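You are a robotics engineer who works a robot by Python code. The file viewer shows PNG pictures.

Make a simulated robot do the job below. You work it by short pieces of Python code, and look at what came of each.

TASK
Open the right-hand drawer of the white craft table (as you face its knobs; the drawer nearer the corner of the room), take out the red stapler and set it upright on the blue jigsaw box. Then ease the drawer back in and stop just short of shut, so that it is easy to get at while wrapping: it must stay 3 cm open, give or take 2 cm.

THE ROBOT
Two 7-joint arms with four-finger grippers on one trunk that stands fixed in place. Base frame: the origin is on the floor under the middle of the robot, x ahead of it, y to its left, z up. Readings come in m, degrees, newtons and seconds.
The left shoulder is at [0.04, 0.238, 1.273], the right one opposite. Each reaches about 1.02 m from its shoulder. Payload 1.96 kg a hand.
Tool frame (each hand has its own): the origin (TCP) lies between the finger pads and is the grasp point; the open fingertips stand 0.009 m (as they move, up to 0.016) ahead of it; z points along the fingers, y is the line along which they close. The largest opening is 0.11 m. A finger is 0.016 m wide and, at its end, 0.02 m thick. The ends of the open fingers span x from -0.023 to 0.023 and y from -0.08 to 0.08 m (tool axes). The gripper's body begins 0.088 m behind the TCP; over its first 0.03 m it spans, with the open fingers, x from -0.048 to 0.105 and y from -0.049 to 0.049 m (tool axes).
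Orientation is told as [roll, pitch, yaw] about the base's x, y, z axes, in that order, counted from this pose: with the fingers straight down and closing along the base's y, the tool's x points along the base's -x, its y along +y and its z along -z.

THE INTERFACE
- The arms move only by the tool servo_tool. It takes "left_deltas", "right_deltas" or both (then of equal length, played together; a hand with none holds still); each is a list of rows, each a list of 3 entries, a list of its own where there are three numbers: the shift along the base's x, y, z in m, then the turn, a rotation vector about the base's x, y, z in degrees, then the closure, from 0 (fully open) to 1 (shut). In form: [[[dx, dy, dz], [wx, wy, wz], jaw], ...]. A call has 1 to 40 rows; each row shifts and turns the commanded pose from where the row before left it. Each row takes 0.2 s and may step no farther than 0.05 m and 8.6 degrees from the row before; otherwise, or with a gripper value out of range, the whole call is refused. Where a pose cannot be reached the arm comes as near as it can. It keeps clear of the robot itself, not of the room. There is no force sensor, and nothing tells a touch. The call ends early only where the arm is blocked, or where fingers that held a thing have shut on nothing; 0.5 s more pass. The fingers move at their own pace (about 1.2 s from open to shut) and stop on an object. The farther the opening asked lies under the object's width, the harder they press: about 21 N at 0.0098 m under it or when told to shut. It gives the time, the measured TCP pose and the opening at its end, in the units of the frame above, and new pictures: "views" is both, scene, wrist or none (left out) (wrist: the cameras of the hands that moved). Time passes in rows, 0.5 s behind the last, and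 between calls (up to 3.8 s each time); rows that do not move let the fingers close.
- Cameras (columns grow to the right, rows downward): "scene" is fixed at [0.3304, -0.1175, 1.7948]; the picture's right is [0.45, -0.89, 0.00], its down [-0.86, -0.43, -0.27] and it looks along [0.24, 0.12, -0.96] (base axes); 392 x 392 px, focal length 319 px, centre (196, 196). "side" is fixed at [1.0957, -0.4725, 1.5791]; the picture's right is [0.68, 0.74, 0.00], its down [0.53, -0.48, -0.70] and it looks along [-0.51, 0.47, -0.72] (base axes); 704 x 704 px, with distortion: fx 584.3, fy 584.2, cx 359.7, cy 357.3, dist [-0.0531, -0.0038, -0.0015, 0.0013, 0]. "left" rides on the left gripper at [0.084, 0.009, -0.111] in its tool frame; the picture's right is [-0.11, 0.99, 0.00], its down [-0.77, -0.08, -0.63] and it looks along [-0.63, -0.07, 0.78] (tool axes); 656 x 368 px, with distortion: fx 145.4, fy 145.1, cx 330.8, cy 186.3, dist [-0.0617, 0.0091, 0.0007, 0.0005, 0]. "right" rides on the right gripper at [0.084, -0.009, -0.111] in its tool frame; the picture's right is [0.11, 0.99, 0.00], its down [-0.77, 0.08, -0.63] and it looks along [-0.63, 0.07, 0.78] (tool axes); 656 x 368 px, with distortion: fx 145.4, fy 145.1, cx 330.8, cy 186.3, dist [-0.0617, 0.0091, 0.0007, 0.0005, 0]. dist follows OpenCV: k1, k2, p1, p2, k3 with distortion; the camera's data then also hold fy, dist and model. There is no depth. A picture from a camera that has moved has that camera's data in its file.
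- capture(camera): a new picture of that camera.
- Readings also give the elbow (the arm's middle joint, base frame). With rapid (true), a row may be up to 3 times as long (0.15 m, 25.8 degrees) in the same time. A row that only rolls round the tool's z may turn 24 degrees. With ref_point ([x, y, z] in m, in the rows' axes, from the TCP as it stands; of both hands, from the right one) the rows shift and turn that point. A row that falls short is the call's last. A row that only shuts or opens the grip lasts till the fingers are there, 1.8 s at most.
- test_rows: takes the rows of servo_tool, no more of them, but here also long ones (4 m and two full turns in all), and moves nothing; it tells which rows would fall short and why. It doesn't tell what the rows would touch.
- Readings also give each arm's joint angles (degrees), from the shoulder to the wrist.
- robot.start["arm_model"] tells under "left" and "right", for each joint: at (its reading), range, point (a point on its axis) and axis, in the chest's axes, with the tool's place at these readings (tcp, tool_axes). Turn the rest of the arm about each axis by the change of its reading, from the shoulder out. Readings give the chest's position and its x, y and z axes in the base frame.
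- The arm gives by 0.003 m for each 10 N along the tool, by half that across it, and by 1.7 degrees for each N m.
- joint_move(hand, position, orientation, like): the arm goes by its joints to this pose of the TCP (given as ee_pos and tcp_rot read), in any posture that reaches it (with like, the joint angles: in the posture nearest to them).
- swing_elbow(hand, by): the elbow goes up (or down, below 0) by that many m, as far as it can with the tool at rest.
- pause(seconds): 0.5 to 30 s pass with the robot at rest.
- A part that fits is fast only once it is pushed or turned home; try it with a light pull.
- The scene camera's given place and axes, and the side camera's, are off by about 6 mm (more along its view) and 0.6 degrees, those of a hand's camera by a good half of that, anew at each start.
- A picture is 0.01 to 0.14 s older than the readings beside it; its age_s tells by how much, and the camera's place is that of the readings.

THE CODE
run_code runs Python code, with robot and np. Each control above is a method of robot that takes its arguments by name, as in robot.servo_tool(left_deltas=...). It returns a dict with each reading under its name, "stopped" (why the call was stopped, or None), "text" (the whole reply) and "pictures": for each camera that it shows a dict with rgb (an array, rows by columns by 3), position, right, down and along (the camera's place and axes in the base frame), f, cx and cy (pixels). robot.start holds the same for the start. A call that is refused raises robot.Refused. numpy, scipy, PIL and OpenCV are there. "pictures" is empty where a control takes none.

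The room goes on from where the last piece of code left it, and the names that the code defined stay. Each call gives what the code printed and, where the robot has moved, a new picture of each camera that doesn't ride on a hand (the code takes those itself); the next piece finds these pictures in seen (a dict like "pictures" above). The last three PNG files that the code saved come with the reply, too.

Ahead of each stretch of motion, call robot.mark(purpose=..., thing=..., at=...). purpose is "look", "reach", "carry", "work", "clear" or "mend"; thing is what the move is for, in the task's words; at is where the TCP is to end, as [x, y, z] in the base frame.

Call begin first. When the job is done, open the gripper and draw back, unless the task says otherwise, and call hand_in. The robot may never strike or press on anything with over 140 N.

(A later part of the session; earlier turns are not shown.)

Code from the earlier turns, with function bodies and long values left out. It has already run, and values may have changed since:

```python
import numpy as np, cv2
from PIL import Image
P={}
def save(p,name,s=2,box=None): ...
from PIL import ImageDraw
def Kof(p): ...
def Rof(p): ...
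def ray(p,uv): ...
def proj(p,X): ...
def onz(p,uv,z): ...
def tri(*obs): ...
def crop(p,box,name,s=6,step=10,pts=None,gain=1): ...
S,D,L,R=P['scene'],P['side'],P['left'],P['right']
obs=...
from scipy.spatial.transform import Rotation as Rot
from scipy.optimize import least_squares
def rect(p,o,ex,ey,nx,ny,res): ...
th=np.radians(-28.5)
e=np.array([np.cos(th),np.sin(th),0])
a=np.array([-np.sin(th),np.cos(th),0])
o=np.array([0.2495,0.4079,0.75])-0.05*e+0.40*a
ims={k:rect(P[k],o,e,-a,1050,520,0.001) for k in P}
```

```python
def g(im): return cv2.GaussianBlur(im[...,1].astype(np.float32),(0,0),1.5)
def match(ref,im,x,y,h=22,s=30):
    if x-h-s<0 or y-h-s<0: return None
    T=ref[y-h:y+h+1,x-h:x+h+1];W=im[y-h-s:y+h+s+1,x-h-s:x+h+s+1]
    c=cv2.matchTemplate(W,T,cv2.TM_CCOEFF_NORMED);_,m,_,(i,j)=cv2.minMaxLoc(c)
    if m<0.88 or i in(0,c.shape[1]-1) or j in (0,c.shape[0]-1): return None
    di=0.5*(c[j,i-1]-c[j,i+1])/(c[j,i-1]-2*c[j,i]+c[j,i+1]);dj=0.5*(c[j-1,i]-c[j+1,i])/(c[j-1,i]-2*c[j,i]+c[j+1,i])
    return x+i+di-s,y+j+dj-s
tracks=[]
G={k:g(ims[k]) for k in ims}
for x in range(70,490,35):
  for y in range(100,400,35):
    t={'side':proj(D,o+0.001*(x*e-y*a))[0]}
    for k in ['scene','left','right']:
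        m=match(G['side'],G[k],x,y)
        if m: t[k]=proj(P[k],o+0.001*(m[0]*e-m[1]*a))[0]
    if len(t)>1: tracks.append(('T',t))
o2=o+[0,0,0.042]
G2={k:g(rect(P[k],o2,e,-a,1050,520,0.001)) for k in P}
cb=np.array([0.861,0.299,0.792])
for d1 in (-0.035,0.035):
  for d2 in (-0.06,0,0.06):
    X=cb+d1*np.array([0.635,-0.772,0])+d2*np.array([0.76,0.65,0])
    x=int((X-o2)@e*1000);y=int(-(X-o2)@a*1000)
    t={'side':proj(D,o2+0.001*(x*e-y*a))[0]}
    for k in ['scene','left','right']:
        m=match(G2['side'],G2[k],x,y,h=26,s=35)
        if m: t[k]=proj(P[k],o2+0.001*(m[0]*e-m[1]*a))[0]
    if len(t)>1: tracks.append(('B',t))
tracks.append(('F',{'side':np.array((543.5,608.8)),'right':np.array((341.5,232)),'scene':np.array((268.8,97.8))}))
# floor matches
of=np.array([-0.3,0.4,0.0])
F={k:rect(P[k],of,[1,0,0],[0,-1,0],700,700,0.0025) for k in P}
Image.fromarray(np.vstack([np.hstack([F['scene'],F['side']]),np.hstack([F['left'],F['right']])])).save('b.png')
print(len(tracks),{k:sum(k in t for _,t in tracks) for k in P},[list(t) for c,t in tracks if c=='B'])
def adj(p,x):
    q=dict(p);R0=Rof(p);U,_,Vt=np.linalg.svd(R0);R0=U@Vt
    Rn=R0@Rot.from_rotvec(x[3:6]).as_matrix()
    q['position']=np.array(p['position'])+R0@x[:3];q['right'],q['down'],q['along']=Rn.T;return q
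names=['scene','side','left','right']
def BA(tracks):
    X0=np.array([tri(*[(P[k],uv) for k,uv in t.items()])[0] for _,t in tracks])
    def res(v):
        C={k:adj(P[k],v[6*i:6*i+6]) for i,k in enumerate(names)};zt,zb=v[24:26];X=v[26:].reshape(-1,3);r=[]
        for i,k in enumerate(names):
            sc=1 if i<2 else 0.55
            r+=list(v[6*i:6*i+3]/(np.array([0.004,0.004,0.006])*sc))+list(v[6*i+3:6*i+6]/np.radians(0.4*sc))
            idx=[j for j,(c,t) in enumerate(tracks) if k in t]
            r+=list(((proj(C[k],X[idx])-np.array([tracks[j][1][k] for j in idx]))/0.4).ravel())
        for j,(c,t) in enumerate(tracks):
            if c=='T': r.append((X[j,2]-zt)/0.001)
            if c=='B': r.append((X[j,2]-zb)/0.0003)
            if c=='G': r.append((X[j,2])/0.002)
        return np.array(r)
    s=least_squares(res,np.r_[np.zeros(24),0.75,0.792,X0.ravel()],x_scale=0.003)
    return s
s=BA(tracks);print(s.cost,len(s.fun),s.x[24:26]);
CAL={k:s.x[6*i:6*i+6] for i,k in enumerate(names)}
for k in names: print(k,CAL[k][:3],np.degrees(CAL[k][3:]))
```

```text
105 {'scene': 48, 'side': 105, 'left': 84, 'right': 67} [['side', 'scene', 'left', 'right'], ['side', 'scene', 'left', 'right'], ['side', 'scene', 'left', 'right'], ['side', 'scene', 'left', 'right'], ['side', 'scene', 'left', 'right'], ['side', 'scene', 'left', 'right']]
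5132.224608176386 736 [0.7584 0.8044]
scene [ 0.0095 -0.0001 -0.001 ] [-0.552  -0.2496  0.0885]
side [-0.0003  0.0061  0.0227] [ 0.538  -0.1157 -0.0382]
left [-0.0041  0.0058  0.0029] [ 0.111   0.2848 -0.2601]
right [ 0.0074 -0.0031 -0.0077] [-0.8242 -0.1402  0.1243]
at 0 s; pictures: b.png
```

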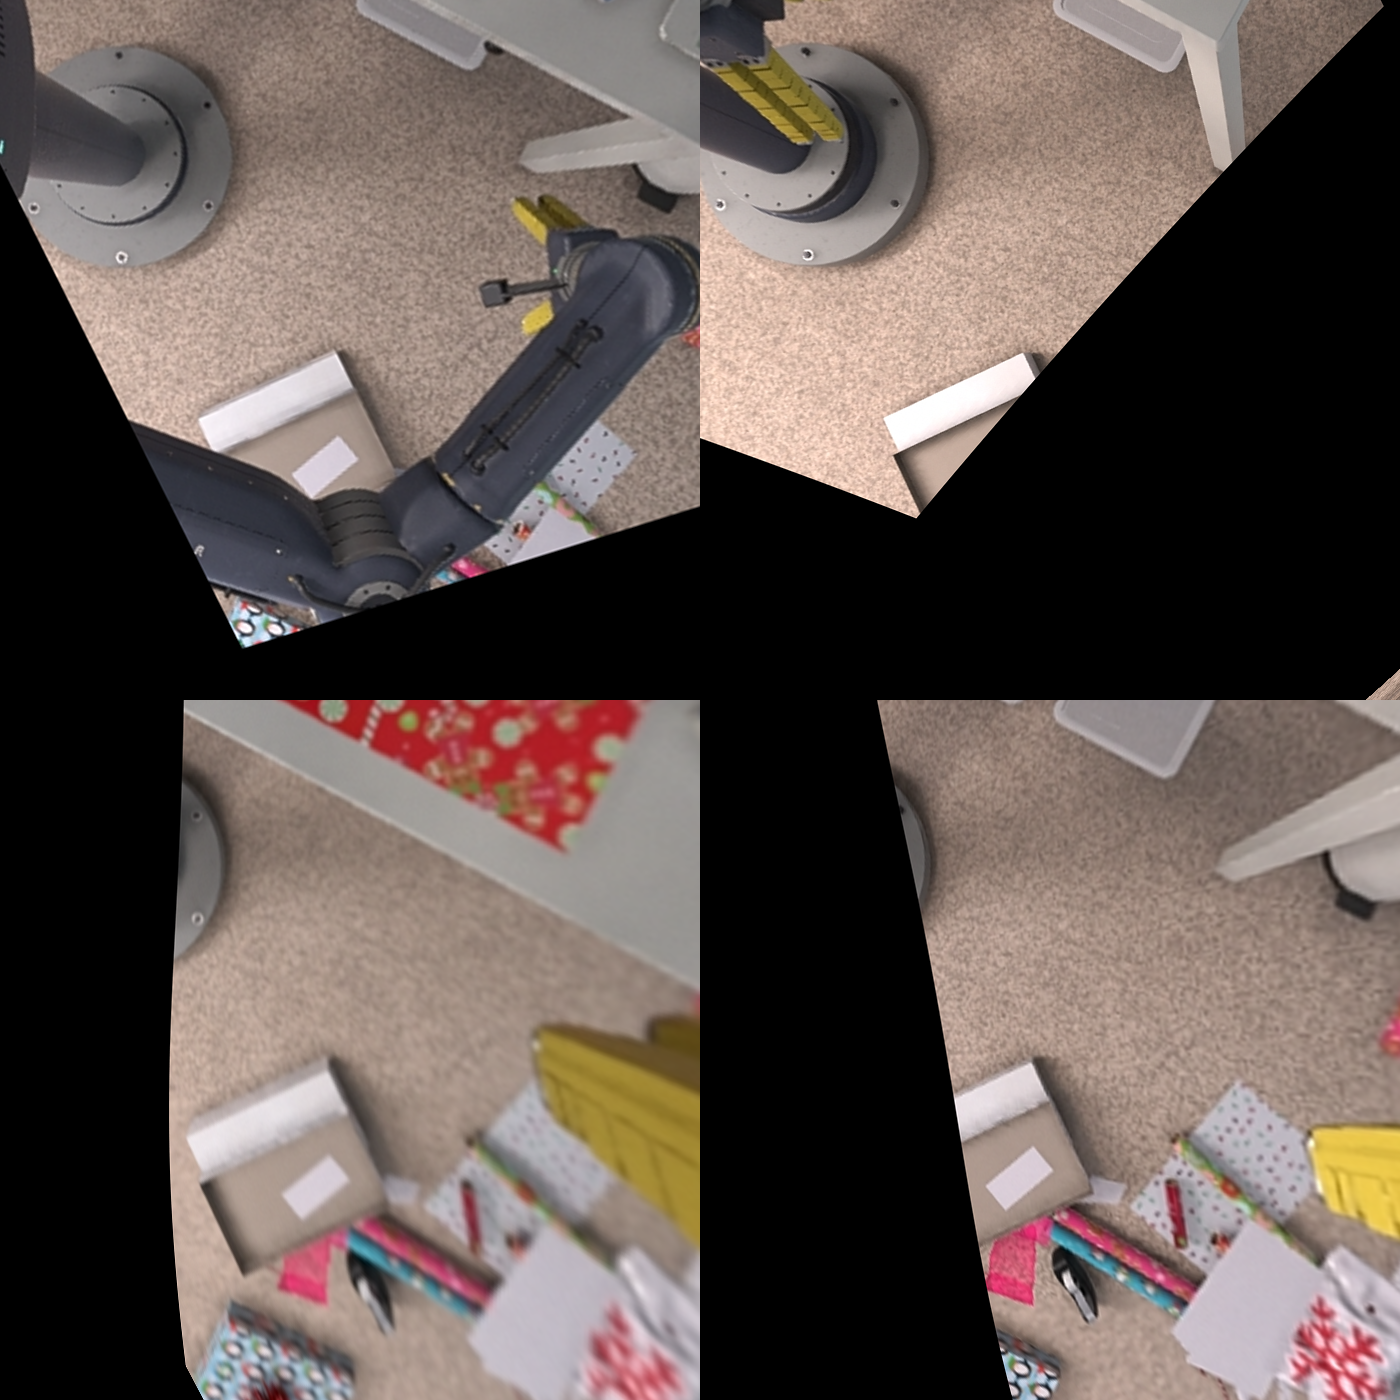

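```python
def hp(im):
    x=im[...,1].astype(np.float32);return cv2.GaussianBlur(x,(0,0),1.5)-cv2.GaussianBlur(x,(0,0),6)
HF={k:hp(F[k]) for k in F}
def match2(ref,im,x,y,h=25,s=16,thr=0.6):
    T=ref[y-h:y+h+1,x-h:x+h+1];W=im[y-h-s:y+h+s+1,x-h-s:x+h+s+1]
    c=cv2.matchTemplate(W,T,cv2.TM_CCOEFF_NORMED);_,m,_,(i,j)=cv2.minMaxLoc(c)
    if m<thr or i in(0,c.shape[1]-1) or j in (0,c.shape[0]-1): return None
    di=0.5*(c[j,i-1]-c[j,i+1])/(c[j,i-1]-2*c[j,i]+c[j,i+1]);dj=0.5*(c[j-1,i]-c[j+1,i])/(c[j-1,i]-2*c[j,i]+c[j+1,i])
    return x+i+di-s,y+j+dj-s
ft=[]
for x,y in [(280,60),(280,140),(280,220),(280,300),(360,100),(360,180),(360,260),(440,120),(440,200),(430,280),(430,360),(200,310),(110,320),(470,380),(550,95)]:
    W=lambda x,y: of+0.0025*np.array([x,-y,0])
    t={'scene':proj(S,W(x,y))[0]}
    for k in ['side','left','right']:
        m=match2(HF['scene'],HF[k],x,y)
        if m: t[k]=proj(P[k],W(*m))[0]
    if len(t)>1: ft.append(('G',t))
print([list(t) for _,t in ft])
tr=[(c,t) for c,t in tracks if max(tri(*[(P[k],uv) for k,uv in t.items()])[1])<0.014]+ft
for it in range(4):
    s=BA(tr)
    CAL={k:s.x[6*i:6*i+6] for i,k in enumerate(names)};C={k:adj(P[k],CAL[k]) for k in names}
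    X=s.x[26:].reshape(-1,3)
    err=np.array([max(np.linalg.norm(proj(C[k],X[j])[0]-uv) for k,uv in t.items()) for j,(c,t) in enumerate(tr)])
    print(s.cost,len(tr),s.x[24:26],np.percentile(err,[50,90,100]))
    if err.max()<1: break
    tr=[t for t,ee in zip(tr,err) if ee<max(0.9,err.max()*0.3)]
for k in names: print(k,CAL[k][:3],np.degrees(CAL[k][3:]))
mp={id(P[k]):C[k] for k in P}
PT={}
for k,ob in obs.items():
    PT[k],r=tri(*[(mp[id(p)],uv) for p,uv in ob]);print(k,PT[k],r)
W=lambda x,y: of+0.0025*np.array([x,-y,0])
B=[tri((C['scene'],proj(S,W(*u))[0]),(C['side'],proj(D,W(*v))[0]))[0] for u,v in [((119,55),(106,51)),((207,104),(193,101)),((208,205),(194,203)),((121.5,257),(107.5,254.5)),((34,207),(20,204))]]
print(np.array(B),(B[0]+B[3])/2,(B[1]+B[4])/2)
```

```text
[['scene', 'side', 'right'], ['scene', 'side', 'left', 'right'], ['scene', 'side', 'left', 'right'], ['scene', 'side', 'left', 'right'], ['scene', 'side', 'right'], ['scene', 'side', 'left', 'right'], ['scene', 'side', 'left', 'right'], ['scene', 'side', 'right'], ['scene', 'side', 'left', 'right'], ['scene', 'left', 'right'], ['scene', 'left', 'right'], ['scene', 'side']]
2312.3476039148372 113 [0.7501 0.7958] [ 0.5357  1.104  10.93  ]
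119.94669003589169 105 [0.7518 0.7969] [0.1249 0.2681 2.6755]
15.695293909576838 103 [0.7522 0.7971] [0.088  0.1682 0.4095]
scene [ 0.0002  0.0039 -0.0036] [-0.3298  0.2016  0.0248]
side [-0.0002 -0.0024  0.0009] [-0.1202 -0.2377 -0.1217]
left [0.0011 0.0005 0.0071] [-0.1084  0.083  -0.1417]
right [-0.0007 -0.     -0.0034] [0.0583 0.2731 0.2969]
paperA [0.6435 0.1848 0.7536] [0.0022, 0.001, 0.0009, 0.0015]
paperB [0.7933 0.467  0.7551] [0.0012, 0.0007, 0.0016]
corner [ 1.0382 -0.0715  0.75  ] [0.0005, 0.0013, 0.0011]
J1 [0.7317 0.2826 0.7973] [0.0012, 0.0008, 0.0019]
J2 [0.8271 0.1673 0.7959] [0.0011, 0.0011]
J3 [0.9786 0.3004 0.7971] [0.001, 0.0009, 0.0009]
J4 [0.8837 0.413  0.7969] [0.0015, 0.002, 0.0011]
knob [0.7017 0.1255 0.6681] [0.0012, 0.0009, 0.002]
paperC [0.2428 0.403  0.7545] [0.0013, 0.0013]
knobL [0.1579 0.4167 0.6646] [0.002, 0.002]
[[-0.0037  0.2414  0.0485]
 [ 0.2103  0.1203  0.0533]
 [ 0.2121 -0.125   0.0508]
 [ 0.0011 -0.2508  0.0482]
 [-0.2129 -0.1288  0.046 ]] [-0.0013 -0.0047  0.0483] [-0.0013 -0.0042  0.0497]
at 0 s; pictures: none, as the robot has not moved
```

```python
K0=PT['knob'].copy()
o=np.array([K0[0],K0[1],0.751])-0.7*e+0.1*a
ims={k:rect(C[k],o,e,-a,1150,200,0.001) for k in P}
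im=Image.fromarray(np.vstack([ims[k] for k in names])); d=ImageDraw.Draw(im)
for i in range(4):
    for x in range(0,1150,50): d.line([x,100+200*i,x+4,100+200*i],fill=(0,255,0))
im.save('a.png')
# drawer front plane seen from the right hand
o=K0+0.024*a-0.5*e+[0,0,0.12]
Image.fromarray(rect(C['right'],o,e,[0,0,-1],1400,400,0.000625)).save('b.png')
AM=robot.start['arm_model'];CH=np.array(robot.start['chest position'])
def fk(hand,q,full=False):
    m=AM[hand];Rr=np.eye(3);t=np.zeros(3);pts=[];axs=[]
    for i in range(7):
        ax=np.array(m['axis'][i]);ax=ax/np.linalg.norm(ax);p=np.array(m['point'][i])
        pts.append(Rr@p+t+CH);axs.append(Rr@ax)
        Ri=Rot.from_rotvec(ax*np.radians(q[i]-m['at'][i])).as_matrix()
        t=Rr@(p-Ri@p)+t;Rr=Rr@Ri
    pos=Rr@np.array(m['tcp'])+t+CH;Rt=Rr@np.array(m['tool_axes']).T
    return (pos,Rt,np.array(pts),np.array(axs)) if full else (pos,Rt)
R00=np.diag([-1.,1,-1])
def rpy2R(r): return Rot.from_euler('xyz',r,degrees=True).as_matrix()@R00
def R2rpy(Rm): return Rot.from_matrix(Rm@R00).as_euler('xyz',degrees=True)
print(fk('right',robot.start['right_joint angles']),rpy2R([0,0,4.5]))
def toolR(az,down,roll=0):
    # fingers point to azimuth az, 'down' degrees below level; camera side below/behind
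    return Rot.from_euler('z',az,degrees=True).as_matrix()@Rot.from_euler('y',-(90-down),degrees=True).as_matrix()@R00@Rot.from_euler('z',roll,degrees=True).as_matrix()
ST=robot.start
def pose(hand,st=None):
    st=st or ST; return np.array(st[hand+'_ee_pos']),rpy2R(st[hand+'_tcp_rot'])
def longrows(hand,wps,st=None):
    p,Rm=pose(hand,st);rows=[]
    for q,Rq,j in wps:
        rows.append([list(map(float,q-p)),list(map(float,Rot.from_matrix(Rq@Rm.T).as_rotvec(degrees=True))),float(j)]);p,Rm=np.array(q),Rq
    return rows
for az,dn in [(61.5,20),(61.5,30),(61.5,40),(52,20),(52,30),(45,20)]:
    Rg=toolR(az,dn)
    r=robot.test_rows(right_deltas=longrows('right',[(K0-0.08*Rg[:,2],Rg,0.4),(K0-0.004*Rg[:,2],Rg,0.4),(K0-0.28*a,Rg,0.4)]))
    print(az,dn,r['text'])
```

```text
(array([ 0.6543, -0.1889,  0.9568]), array([[-0.997 , -0.0775, -0.0008],
       [-0.0775,  0.997 , -0.0012],
       [ 0.0009, -0.0011, -1.    ]])) [[-0.9969 -0.0785  0.    ]
 [-0.0785  0.9969  0.    ]
 [ 0.      0.     -1.    ]]
61.5 20 every row is in reach
61.5 30 every row is in reach
61.5 40 every row is in reach
52 20 every row is in reach
52 30 every row is in reach
45 20 every row is in reach
at 0 s; pictures: scene, side, a.png, b.png
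```

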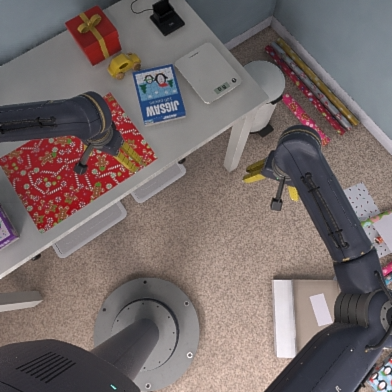

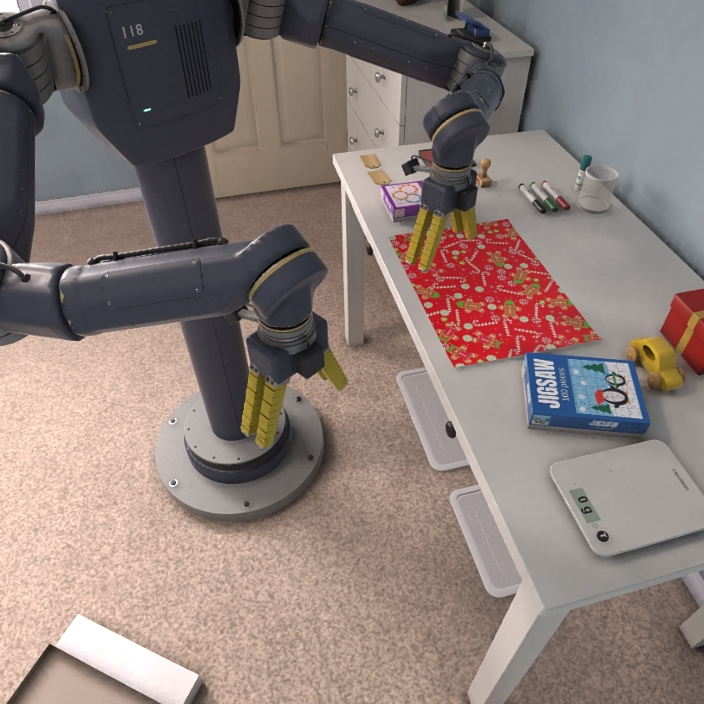

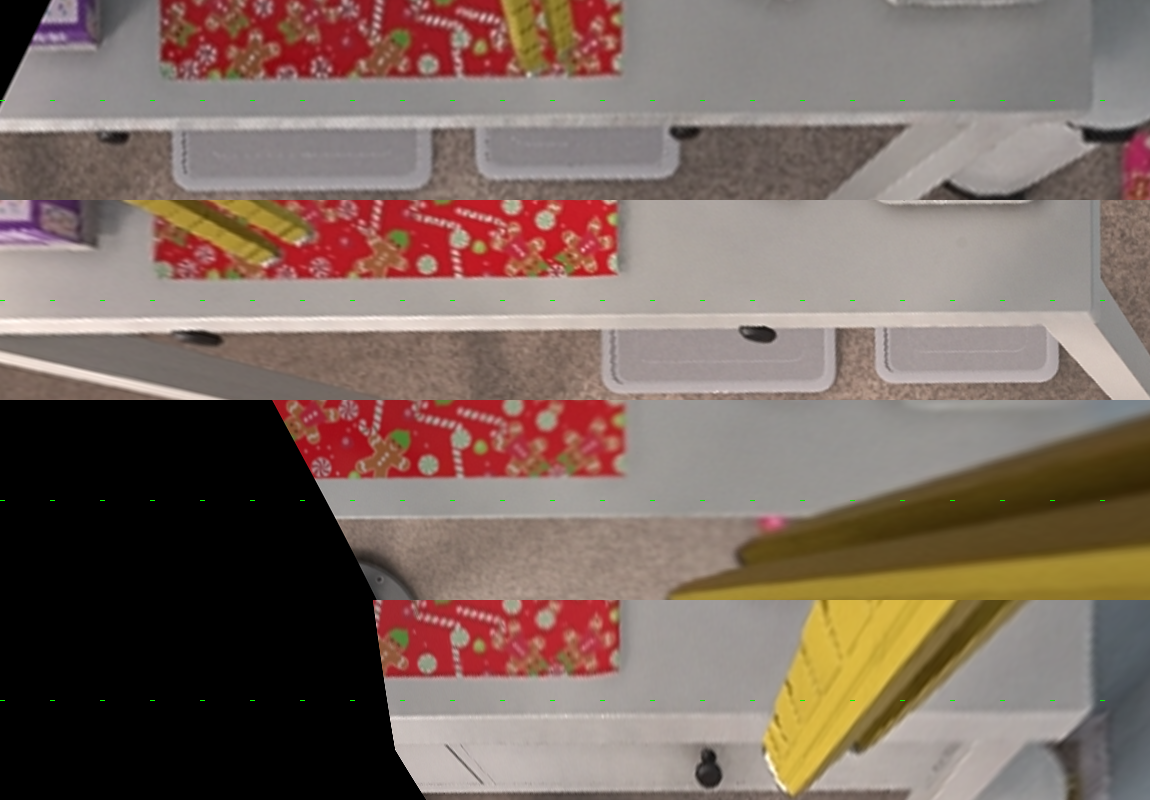

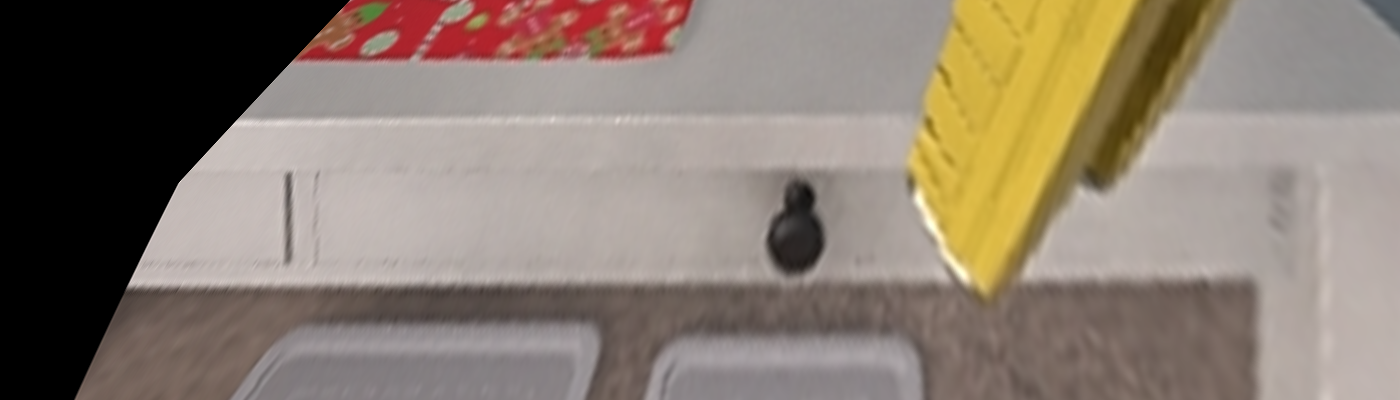

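```python
th=np.radians(-28.15); e=np.array([np.cos(th),np.sin(th),0]); a=np.array([-np.sin(th),np.cos(th),0]); Z=np.array([0,0,1.])
CMD={h:[*pose(h),0.0] for h in ('left','right')}
def bez(cp,t):
    cp=[np.array(c,float) for c in cp]
    while len(cp)>1: cp=[(1-t)*u+t*v for u,v in zip(cp[:-1],cp[1:])]
    return cp[0]
def ease(t,r=0.3):
    v=1/(1-r)
    if t<r: return v*t*t/(2*r)
    if t>1-r: return 1-v*(1-t)**2/(2*r)
    return v*(t-r/2)
def plan(hand,cps,Rg=None,jaw=None,vmax=0.04,wmax=8.0,nmin=3,rspan=(0,1),jspan=(0,1),start=None):
    p0,R0,j0=start or CMD[hand];Rg=R0 if Rg is None else Rg;jaw=j0 if jaw is None else jaw
    cp=[p0]+list(cps);ts=np.linspace(0,1,400);pts=np.array([bez(cp,t) for t in ts])
    sl=np.r_[0,np.cumsum(np.linalg.norm(np.diff(pts,axis=0),axis=1))]+ts*1e-9
    w=Rot.from_matrix(Rg@R0.T).as_rotvec(degrees=True)
    for n in range(nmin,80):
        u=np.array([ease(i/n) for i in range(n+1)])
        pp=np.array([bez(cp,np.interp(x*sl[-1],sl,ts)) for x in u])
        ru=np.clip((u-rspan[0])/(rspan[1]-rspan[0]),0,1);ju=np.clip((u-jspan[0])/(jspan[1]-jspan[0]),0,1)
        if np.linalg.norm(np.diff(pp,axis=0),axis=1).max()<=vmax and np.diff(ru).max()*np.linalg.norm(w)<=wmax: break
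    rows=[[list(map(float,pp[i+1]-pp[i])),list(map(float,w*(ru[i+1]-ru[i]))),float(j0+(jaw-j0)*ju[i+1])] for i in range(n)]
    return rows,[pp[-1],Rg,jaw]
def run(hand,pl,views='wrist'):
    global ST
    rows,end=pl
    r=robot.servo_tool(**{hand+'_deltas':rows},views=views) if views else robot.servo_tool(**{hand+'_deltas':rows})
    ST=r;CMD[hand]=end
    print(len(rows),'rows; stopped',r['stopped'],'t',r['time_s']);print(' pos',r[hand+'_ee_pos'],'cmd',end[0],'rot',r[hand+'_tcp_rot'],R2rpy(end[1]),'open',r[hand+'_opening'],'q',r[hand+'_joint angles'])
    return r
def cam(k): return adj(robot.capture(camera=k)['pictures'][k],CAL[k])
RK=toolR(61.85,21)
pre=K0-0.06*RK[:,2]
pl=plan('right',[K0-0.17*RK[:,2],pre],RK,0.45,rspan=(0,0.95))
print(robot.test_rows(right_deltas=pl[0])['text'])
robot.mark(purpose='reach',thing='knob of the right-hand drawer',at=list(map(float,K0)))
r=run('right',pl)
R1=cam('right')
crop(R1,(230,60,430,260),'a.png',5,10,pts=proj(R1,[K0,K0+0.023*a,pose('right')[0]]))
save(R1,'b.png',2)
```

```text
every row is in reach
17 rows; stopped None t 4.2
 pos [0.6762, 0.0761, 0.6909] cmd [0.6753 0.0761 0.6896] rot [0.2, -69.3, 61.4] [ -0.   -69.    61.85] open 0.0619 q [32.0, 5.6, -46.4, 49.0, 117.4, -34.1, -82.9]
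at 4 s; pictures: scene, side, a.png, b.png
```

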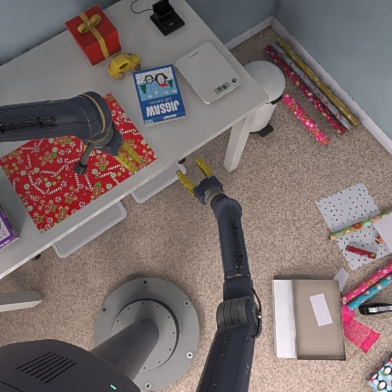

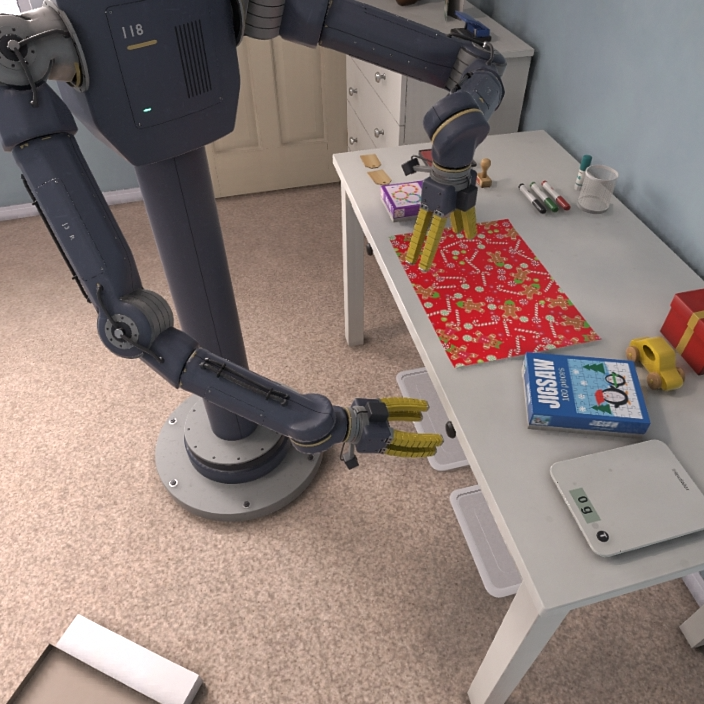

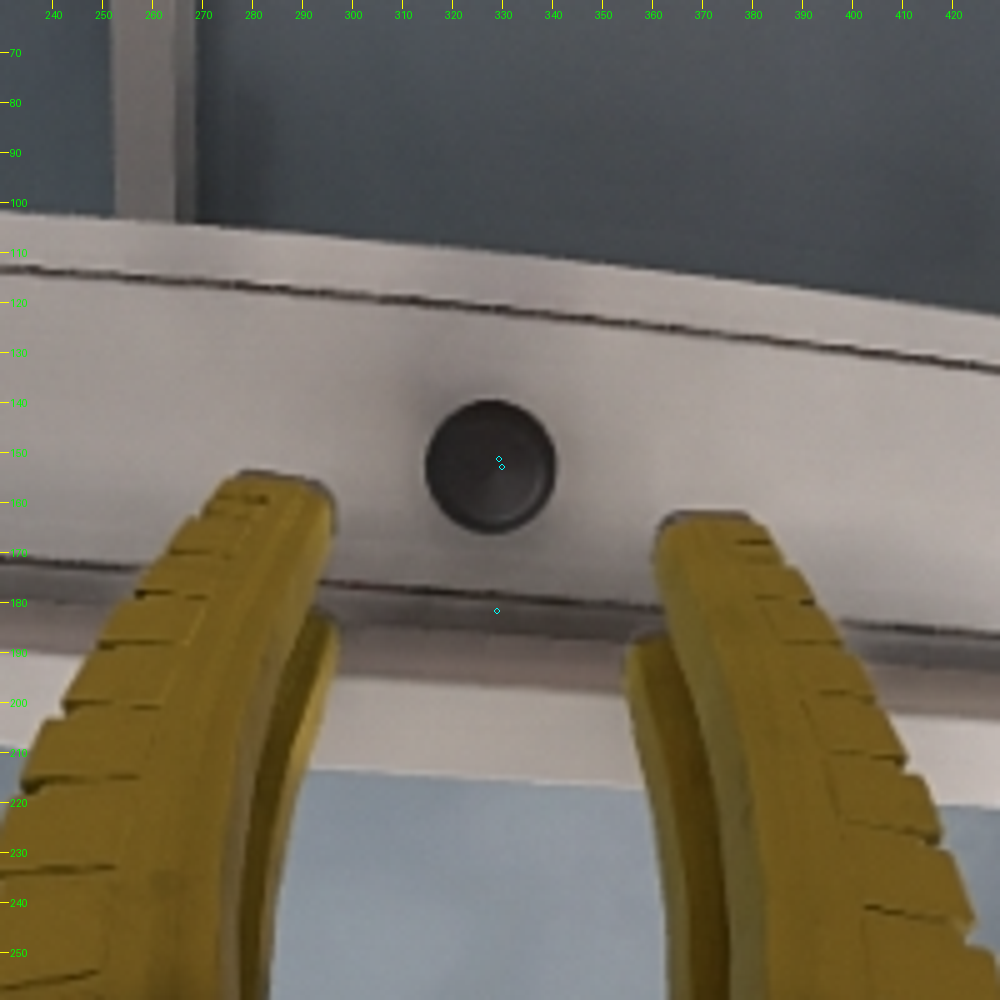

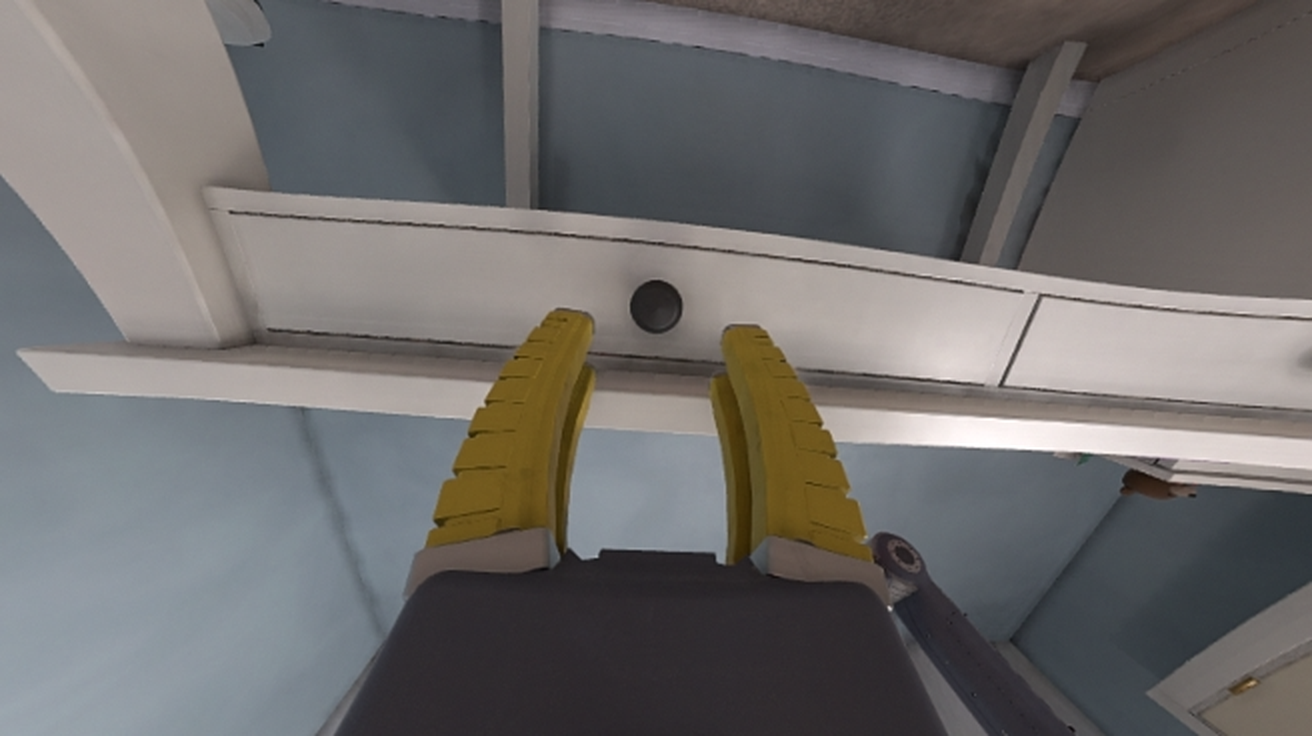

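```python
K1,rr=tri((R1,(327.7,152.7)),(C['right'],(427.1,151.7)),(C['side'],(450.8,429)));print(K1,rr,(K1-K0)@e,(K1-K0)@a)
def T(X): X=np.array(X);return np.array([(X-K1)@e,(X-K1)@a,X[...,2]]).T
def Wd(u,v,z): return np.array([K1[0],K1[1],0])+u*e+v*a+z*Z
X,rr=tri((R1,(519.7,147.2)),(C['right'],(539.2,60)));print(T(X),rr)
out=[]
for dd in (0.022,0.028):
    o=Wd(-0.4,dd,0.76)
    out+= [rect(p,o,e,[0,0,-1],1500,360,0.0005) for p in (C['right'],R1)]
Image.fromarray(np.vstack(out)).save('a.png')
D1=cam('side');p,Rm=pose('right')
tips=[p+Rm@np.array([x,y,0.015]) for x in(-0.023,-0.007,0.007,0.023) for y in (-0.031,0.031)]
crop(D1,(340,380,480,480),'b.png',8,10,pts=proj(D1,tips+[p,K1]))
```

```text
[0.7016 0.1234 0.6682] [0.002, 0.0015, 0.001] 0.0009632339939418095 -0.0019390721333519241
[-0.3167  0.0257  0.6273] [0.0013, 0.0013]
at 4 s; pictures: a.png, b.png
```

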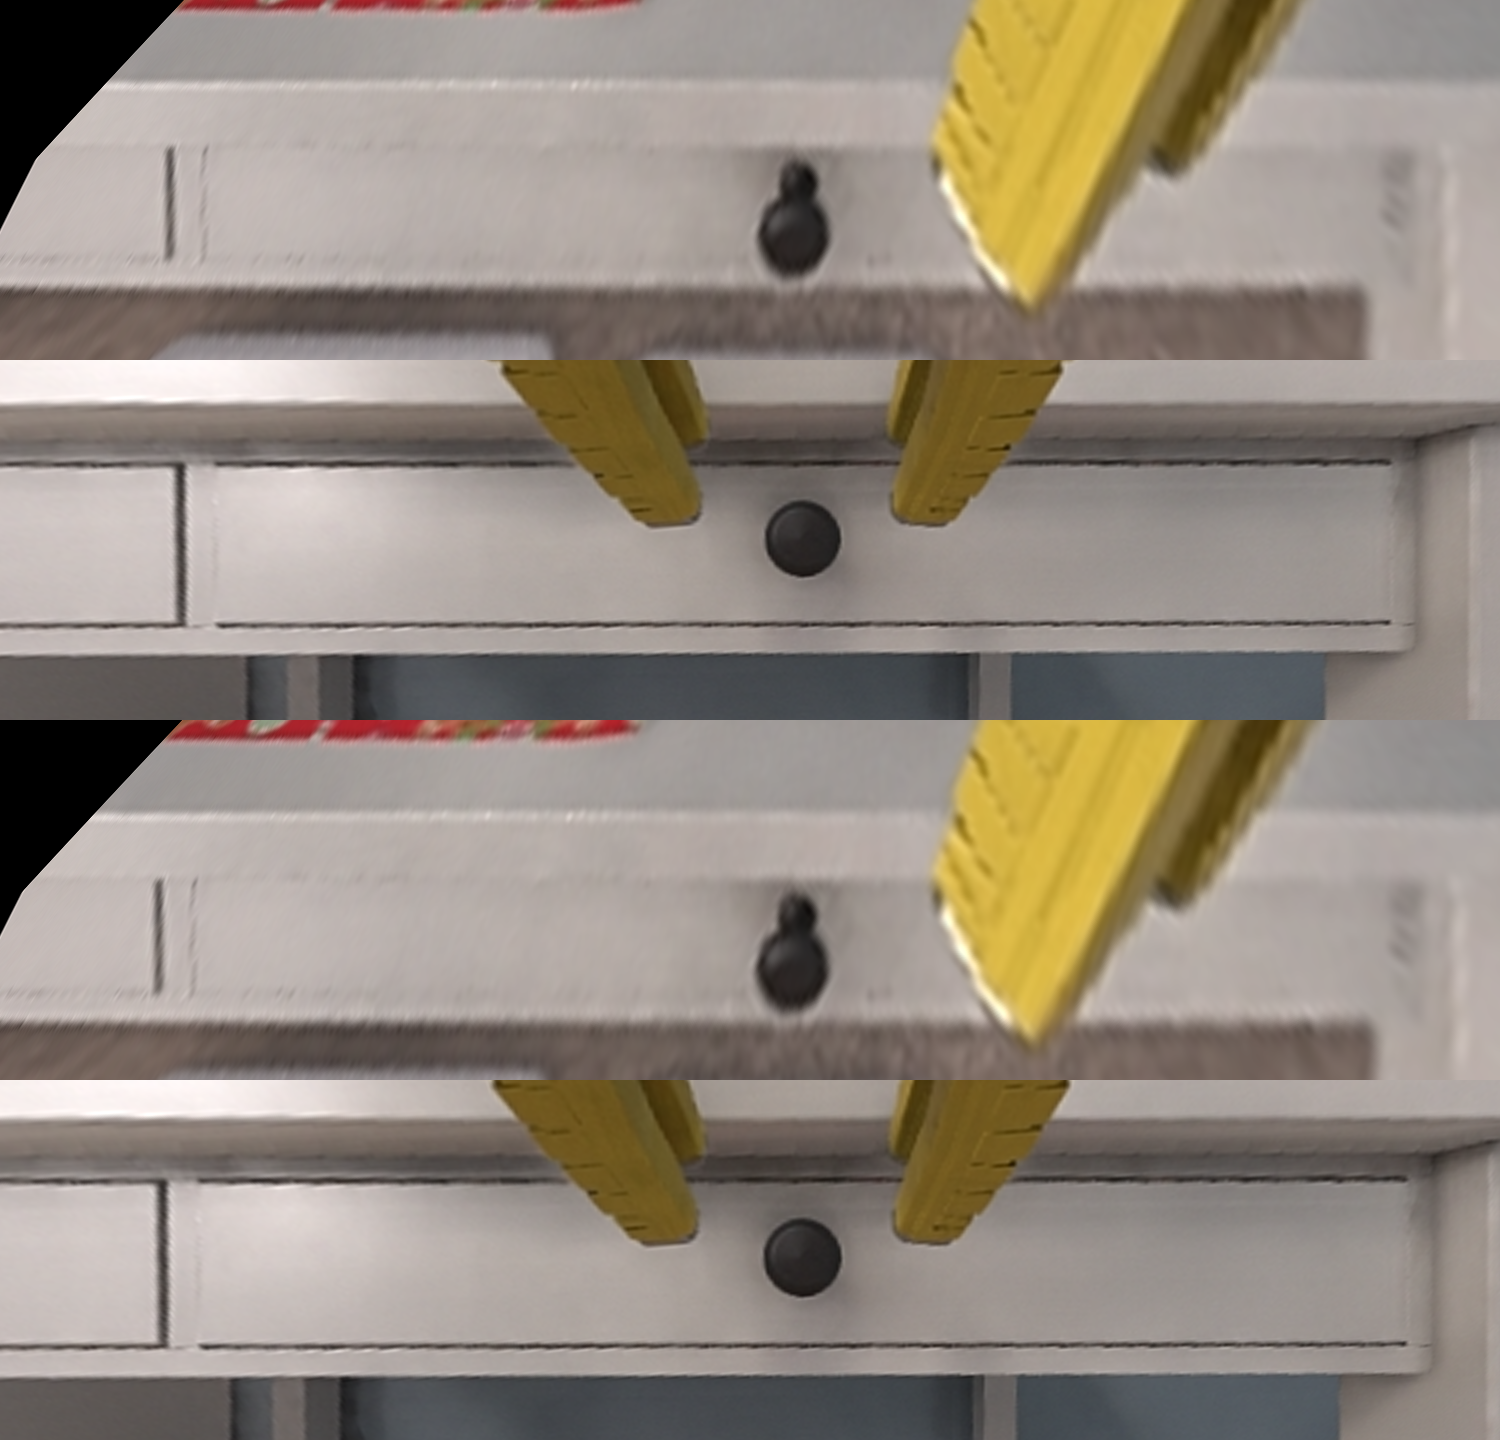

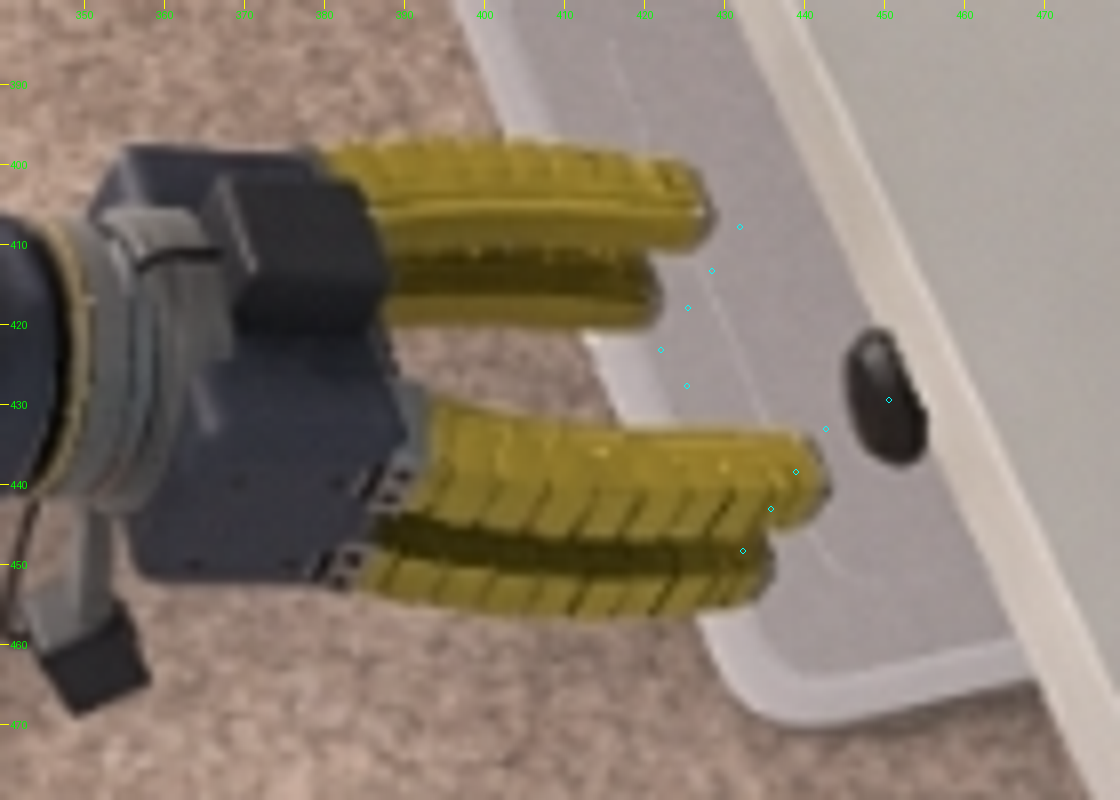

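```python
GK=Wd(0.001,-0.002,0.668)
rows,end=plan('right',[GK],RK,0.5,vmax=0.02)
rows.append([[0,0,0],[0,0,0],1.0]);end[2]=1.0
r=run('right',(rows,end))
R2=cam('right');D2=cam('side')
crop(R2,(230,80,430,280),'a.png',5,10,pts=proj(R2,[K1,pose('right')[0]]),gain=1.4)
crop(D2,(360,380,500,480),'b.png',8,10)
print(T(pose('right')[0]))
```

```text
5 rows; stopped None t 6.1
 pos [0.6997, 0.1221, 0.6672] cmd [0.7016 0.1211 0.668 ] rot [-0.2, -69.0, 62.3] [ -0.   -69.    61.85] open 0.0229 q [39.6, -7.9, -34.0, 19.8, 125.5, -43.5, -103.1]
[-0.0011 -0.002   0.6672]
at 6 s; pictures: scene, side, a.png, b.png
```

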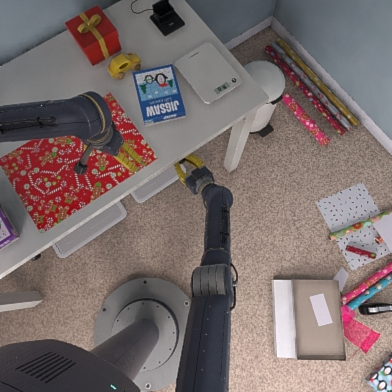

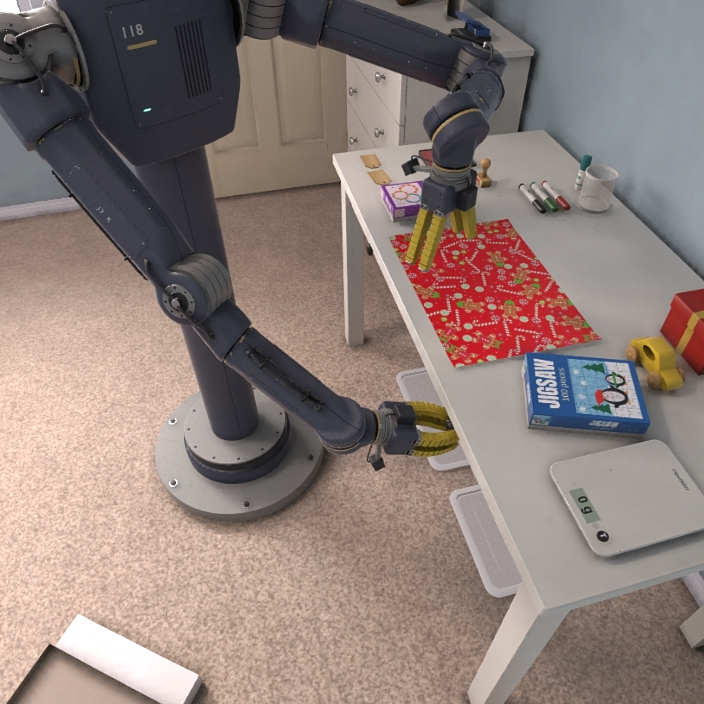

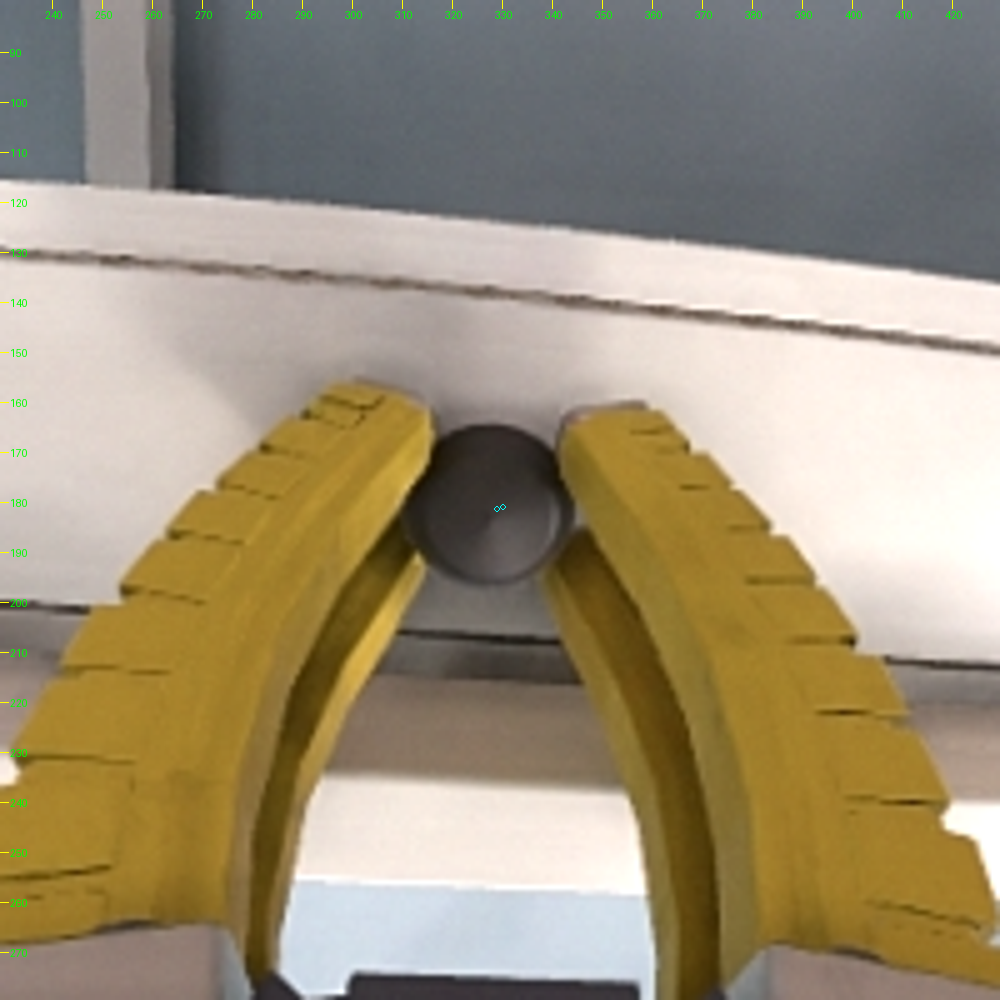

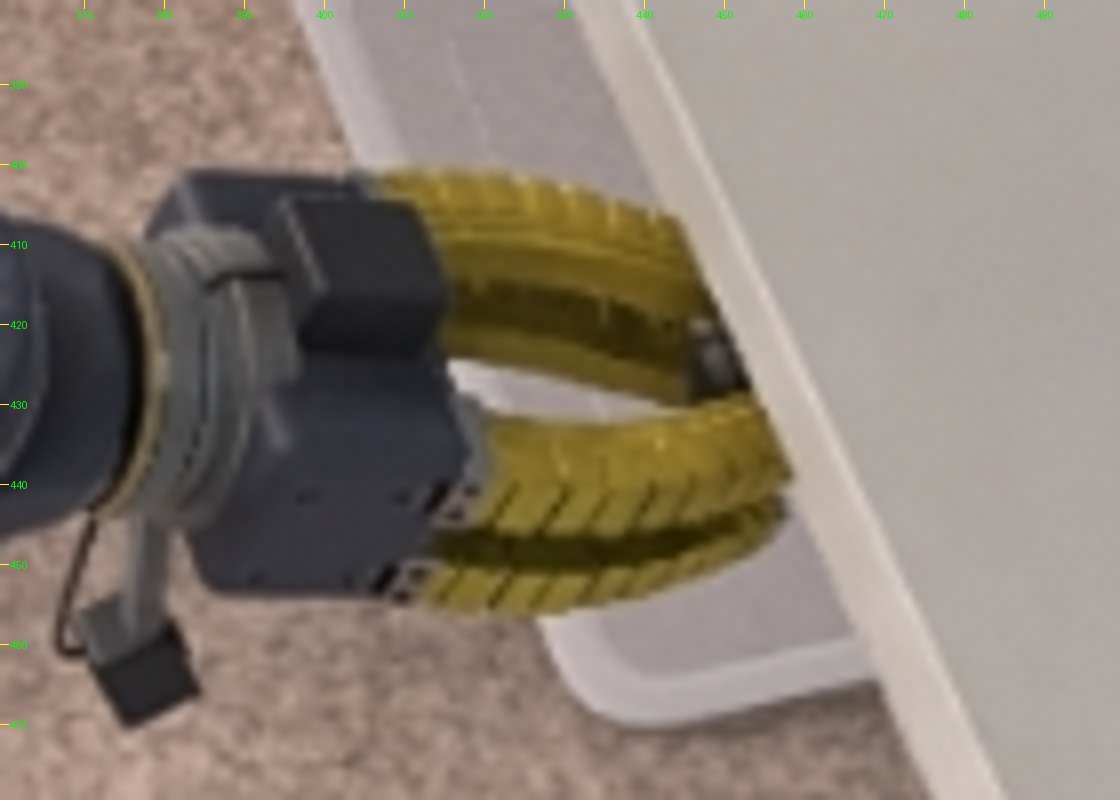

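```python
tgt=Wd(0.0,-0.242,0.668)
robot.mark(purpose='work',thing='right-hand drawer (pull open)',at=list(map(float,tgt)))
r=run('right',plan('right',[tgt],vmax=0.022))
print(T(pose('right')[0]))
R3=cam('right');D3=cam('side');S3=cam('scene');L3=cam('left')
crop(D3,(260,300,560,640),'a.png',4,20)
crop(S3,(80,100,300,290),'b.png',6,10)
save(L3,'c.png',2)
```

```text
16 rows; stopped None t 9.6
 pos [0.5871, -0.0882, 0.668] cmd [ 0.5875 -0.09    0.668 ] rot [0.2, -69.2, 62.1] [ -0.   -69.    61.85] open 0.0218 q [18.7, 23.8, -41.1, 68.4, 123.0, -39.7, -83.5]
[-0.0012 -0.2406  0.668 ]
at 10 s; pictures: scene, side, a.png, b.png, c.png
```

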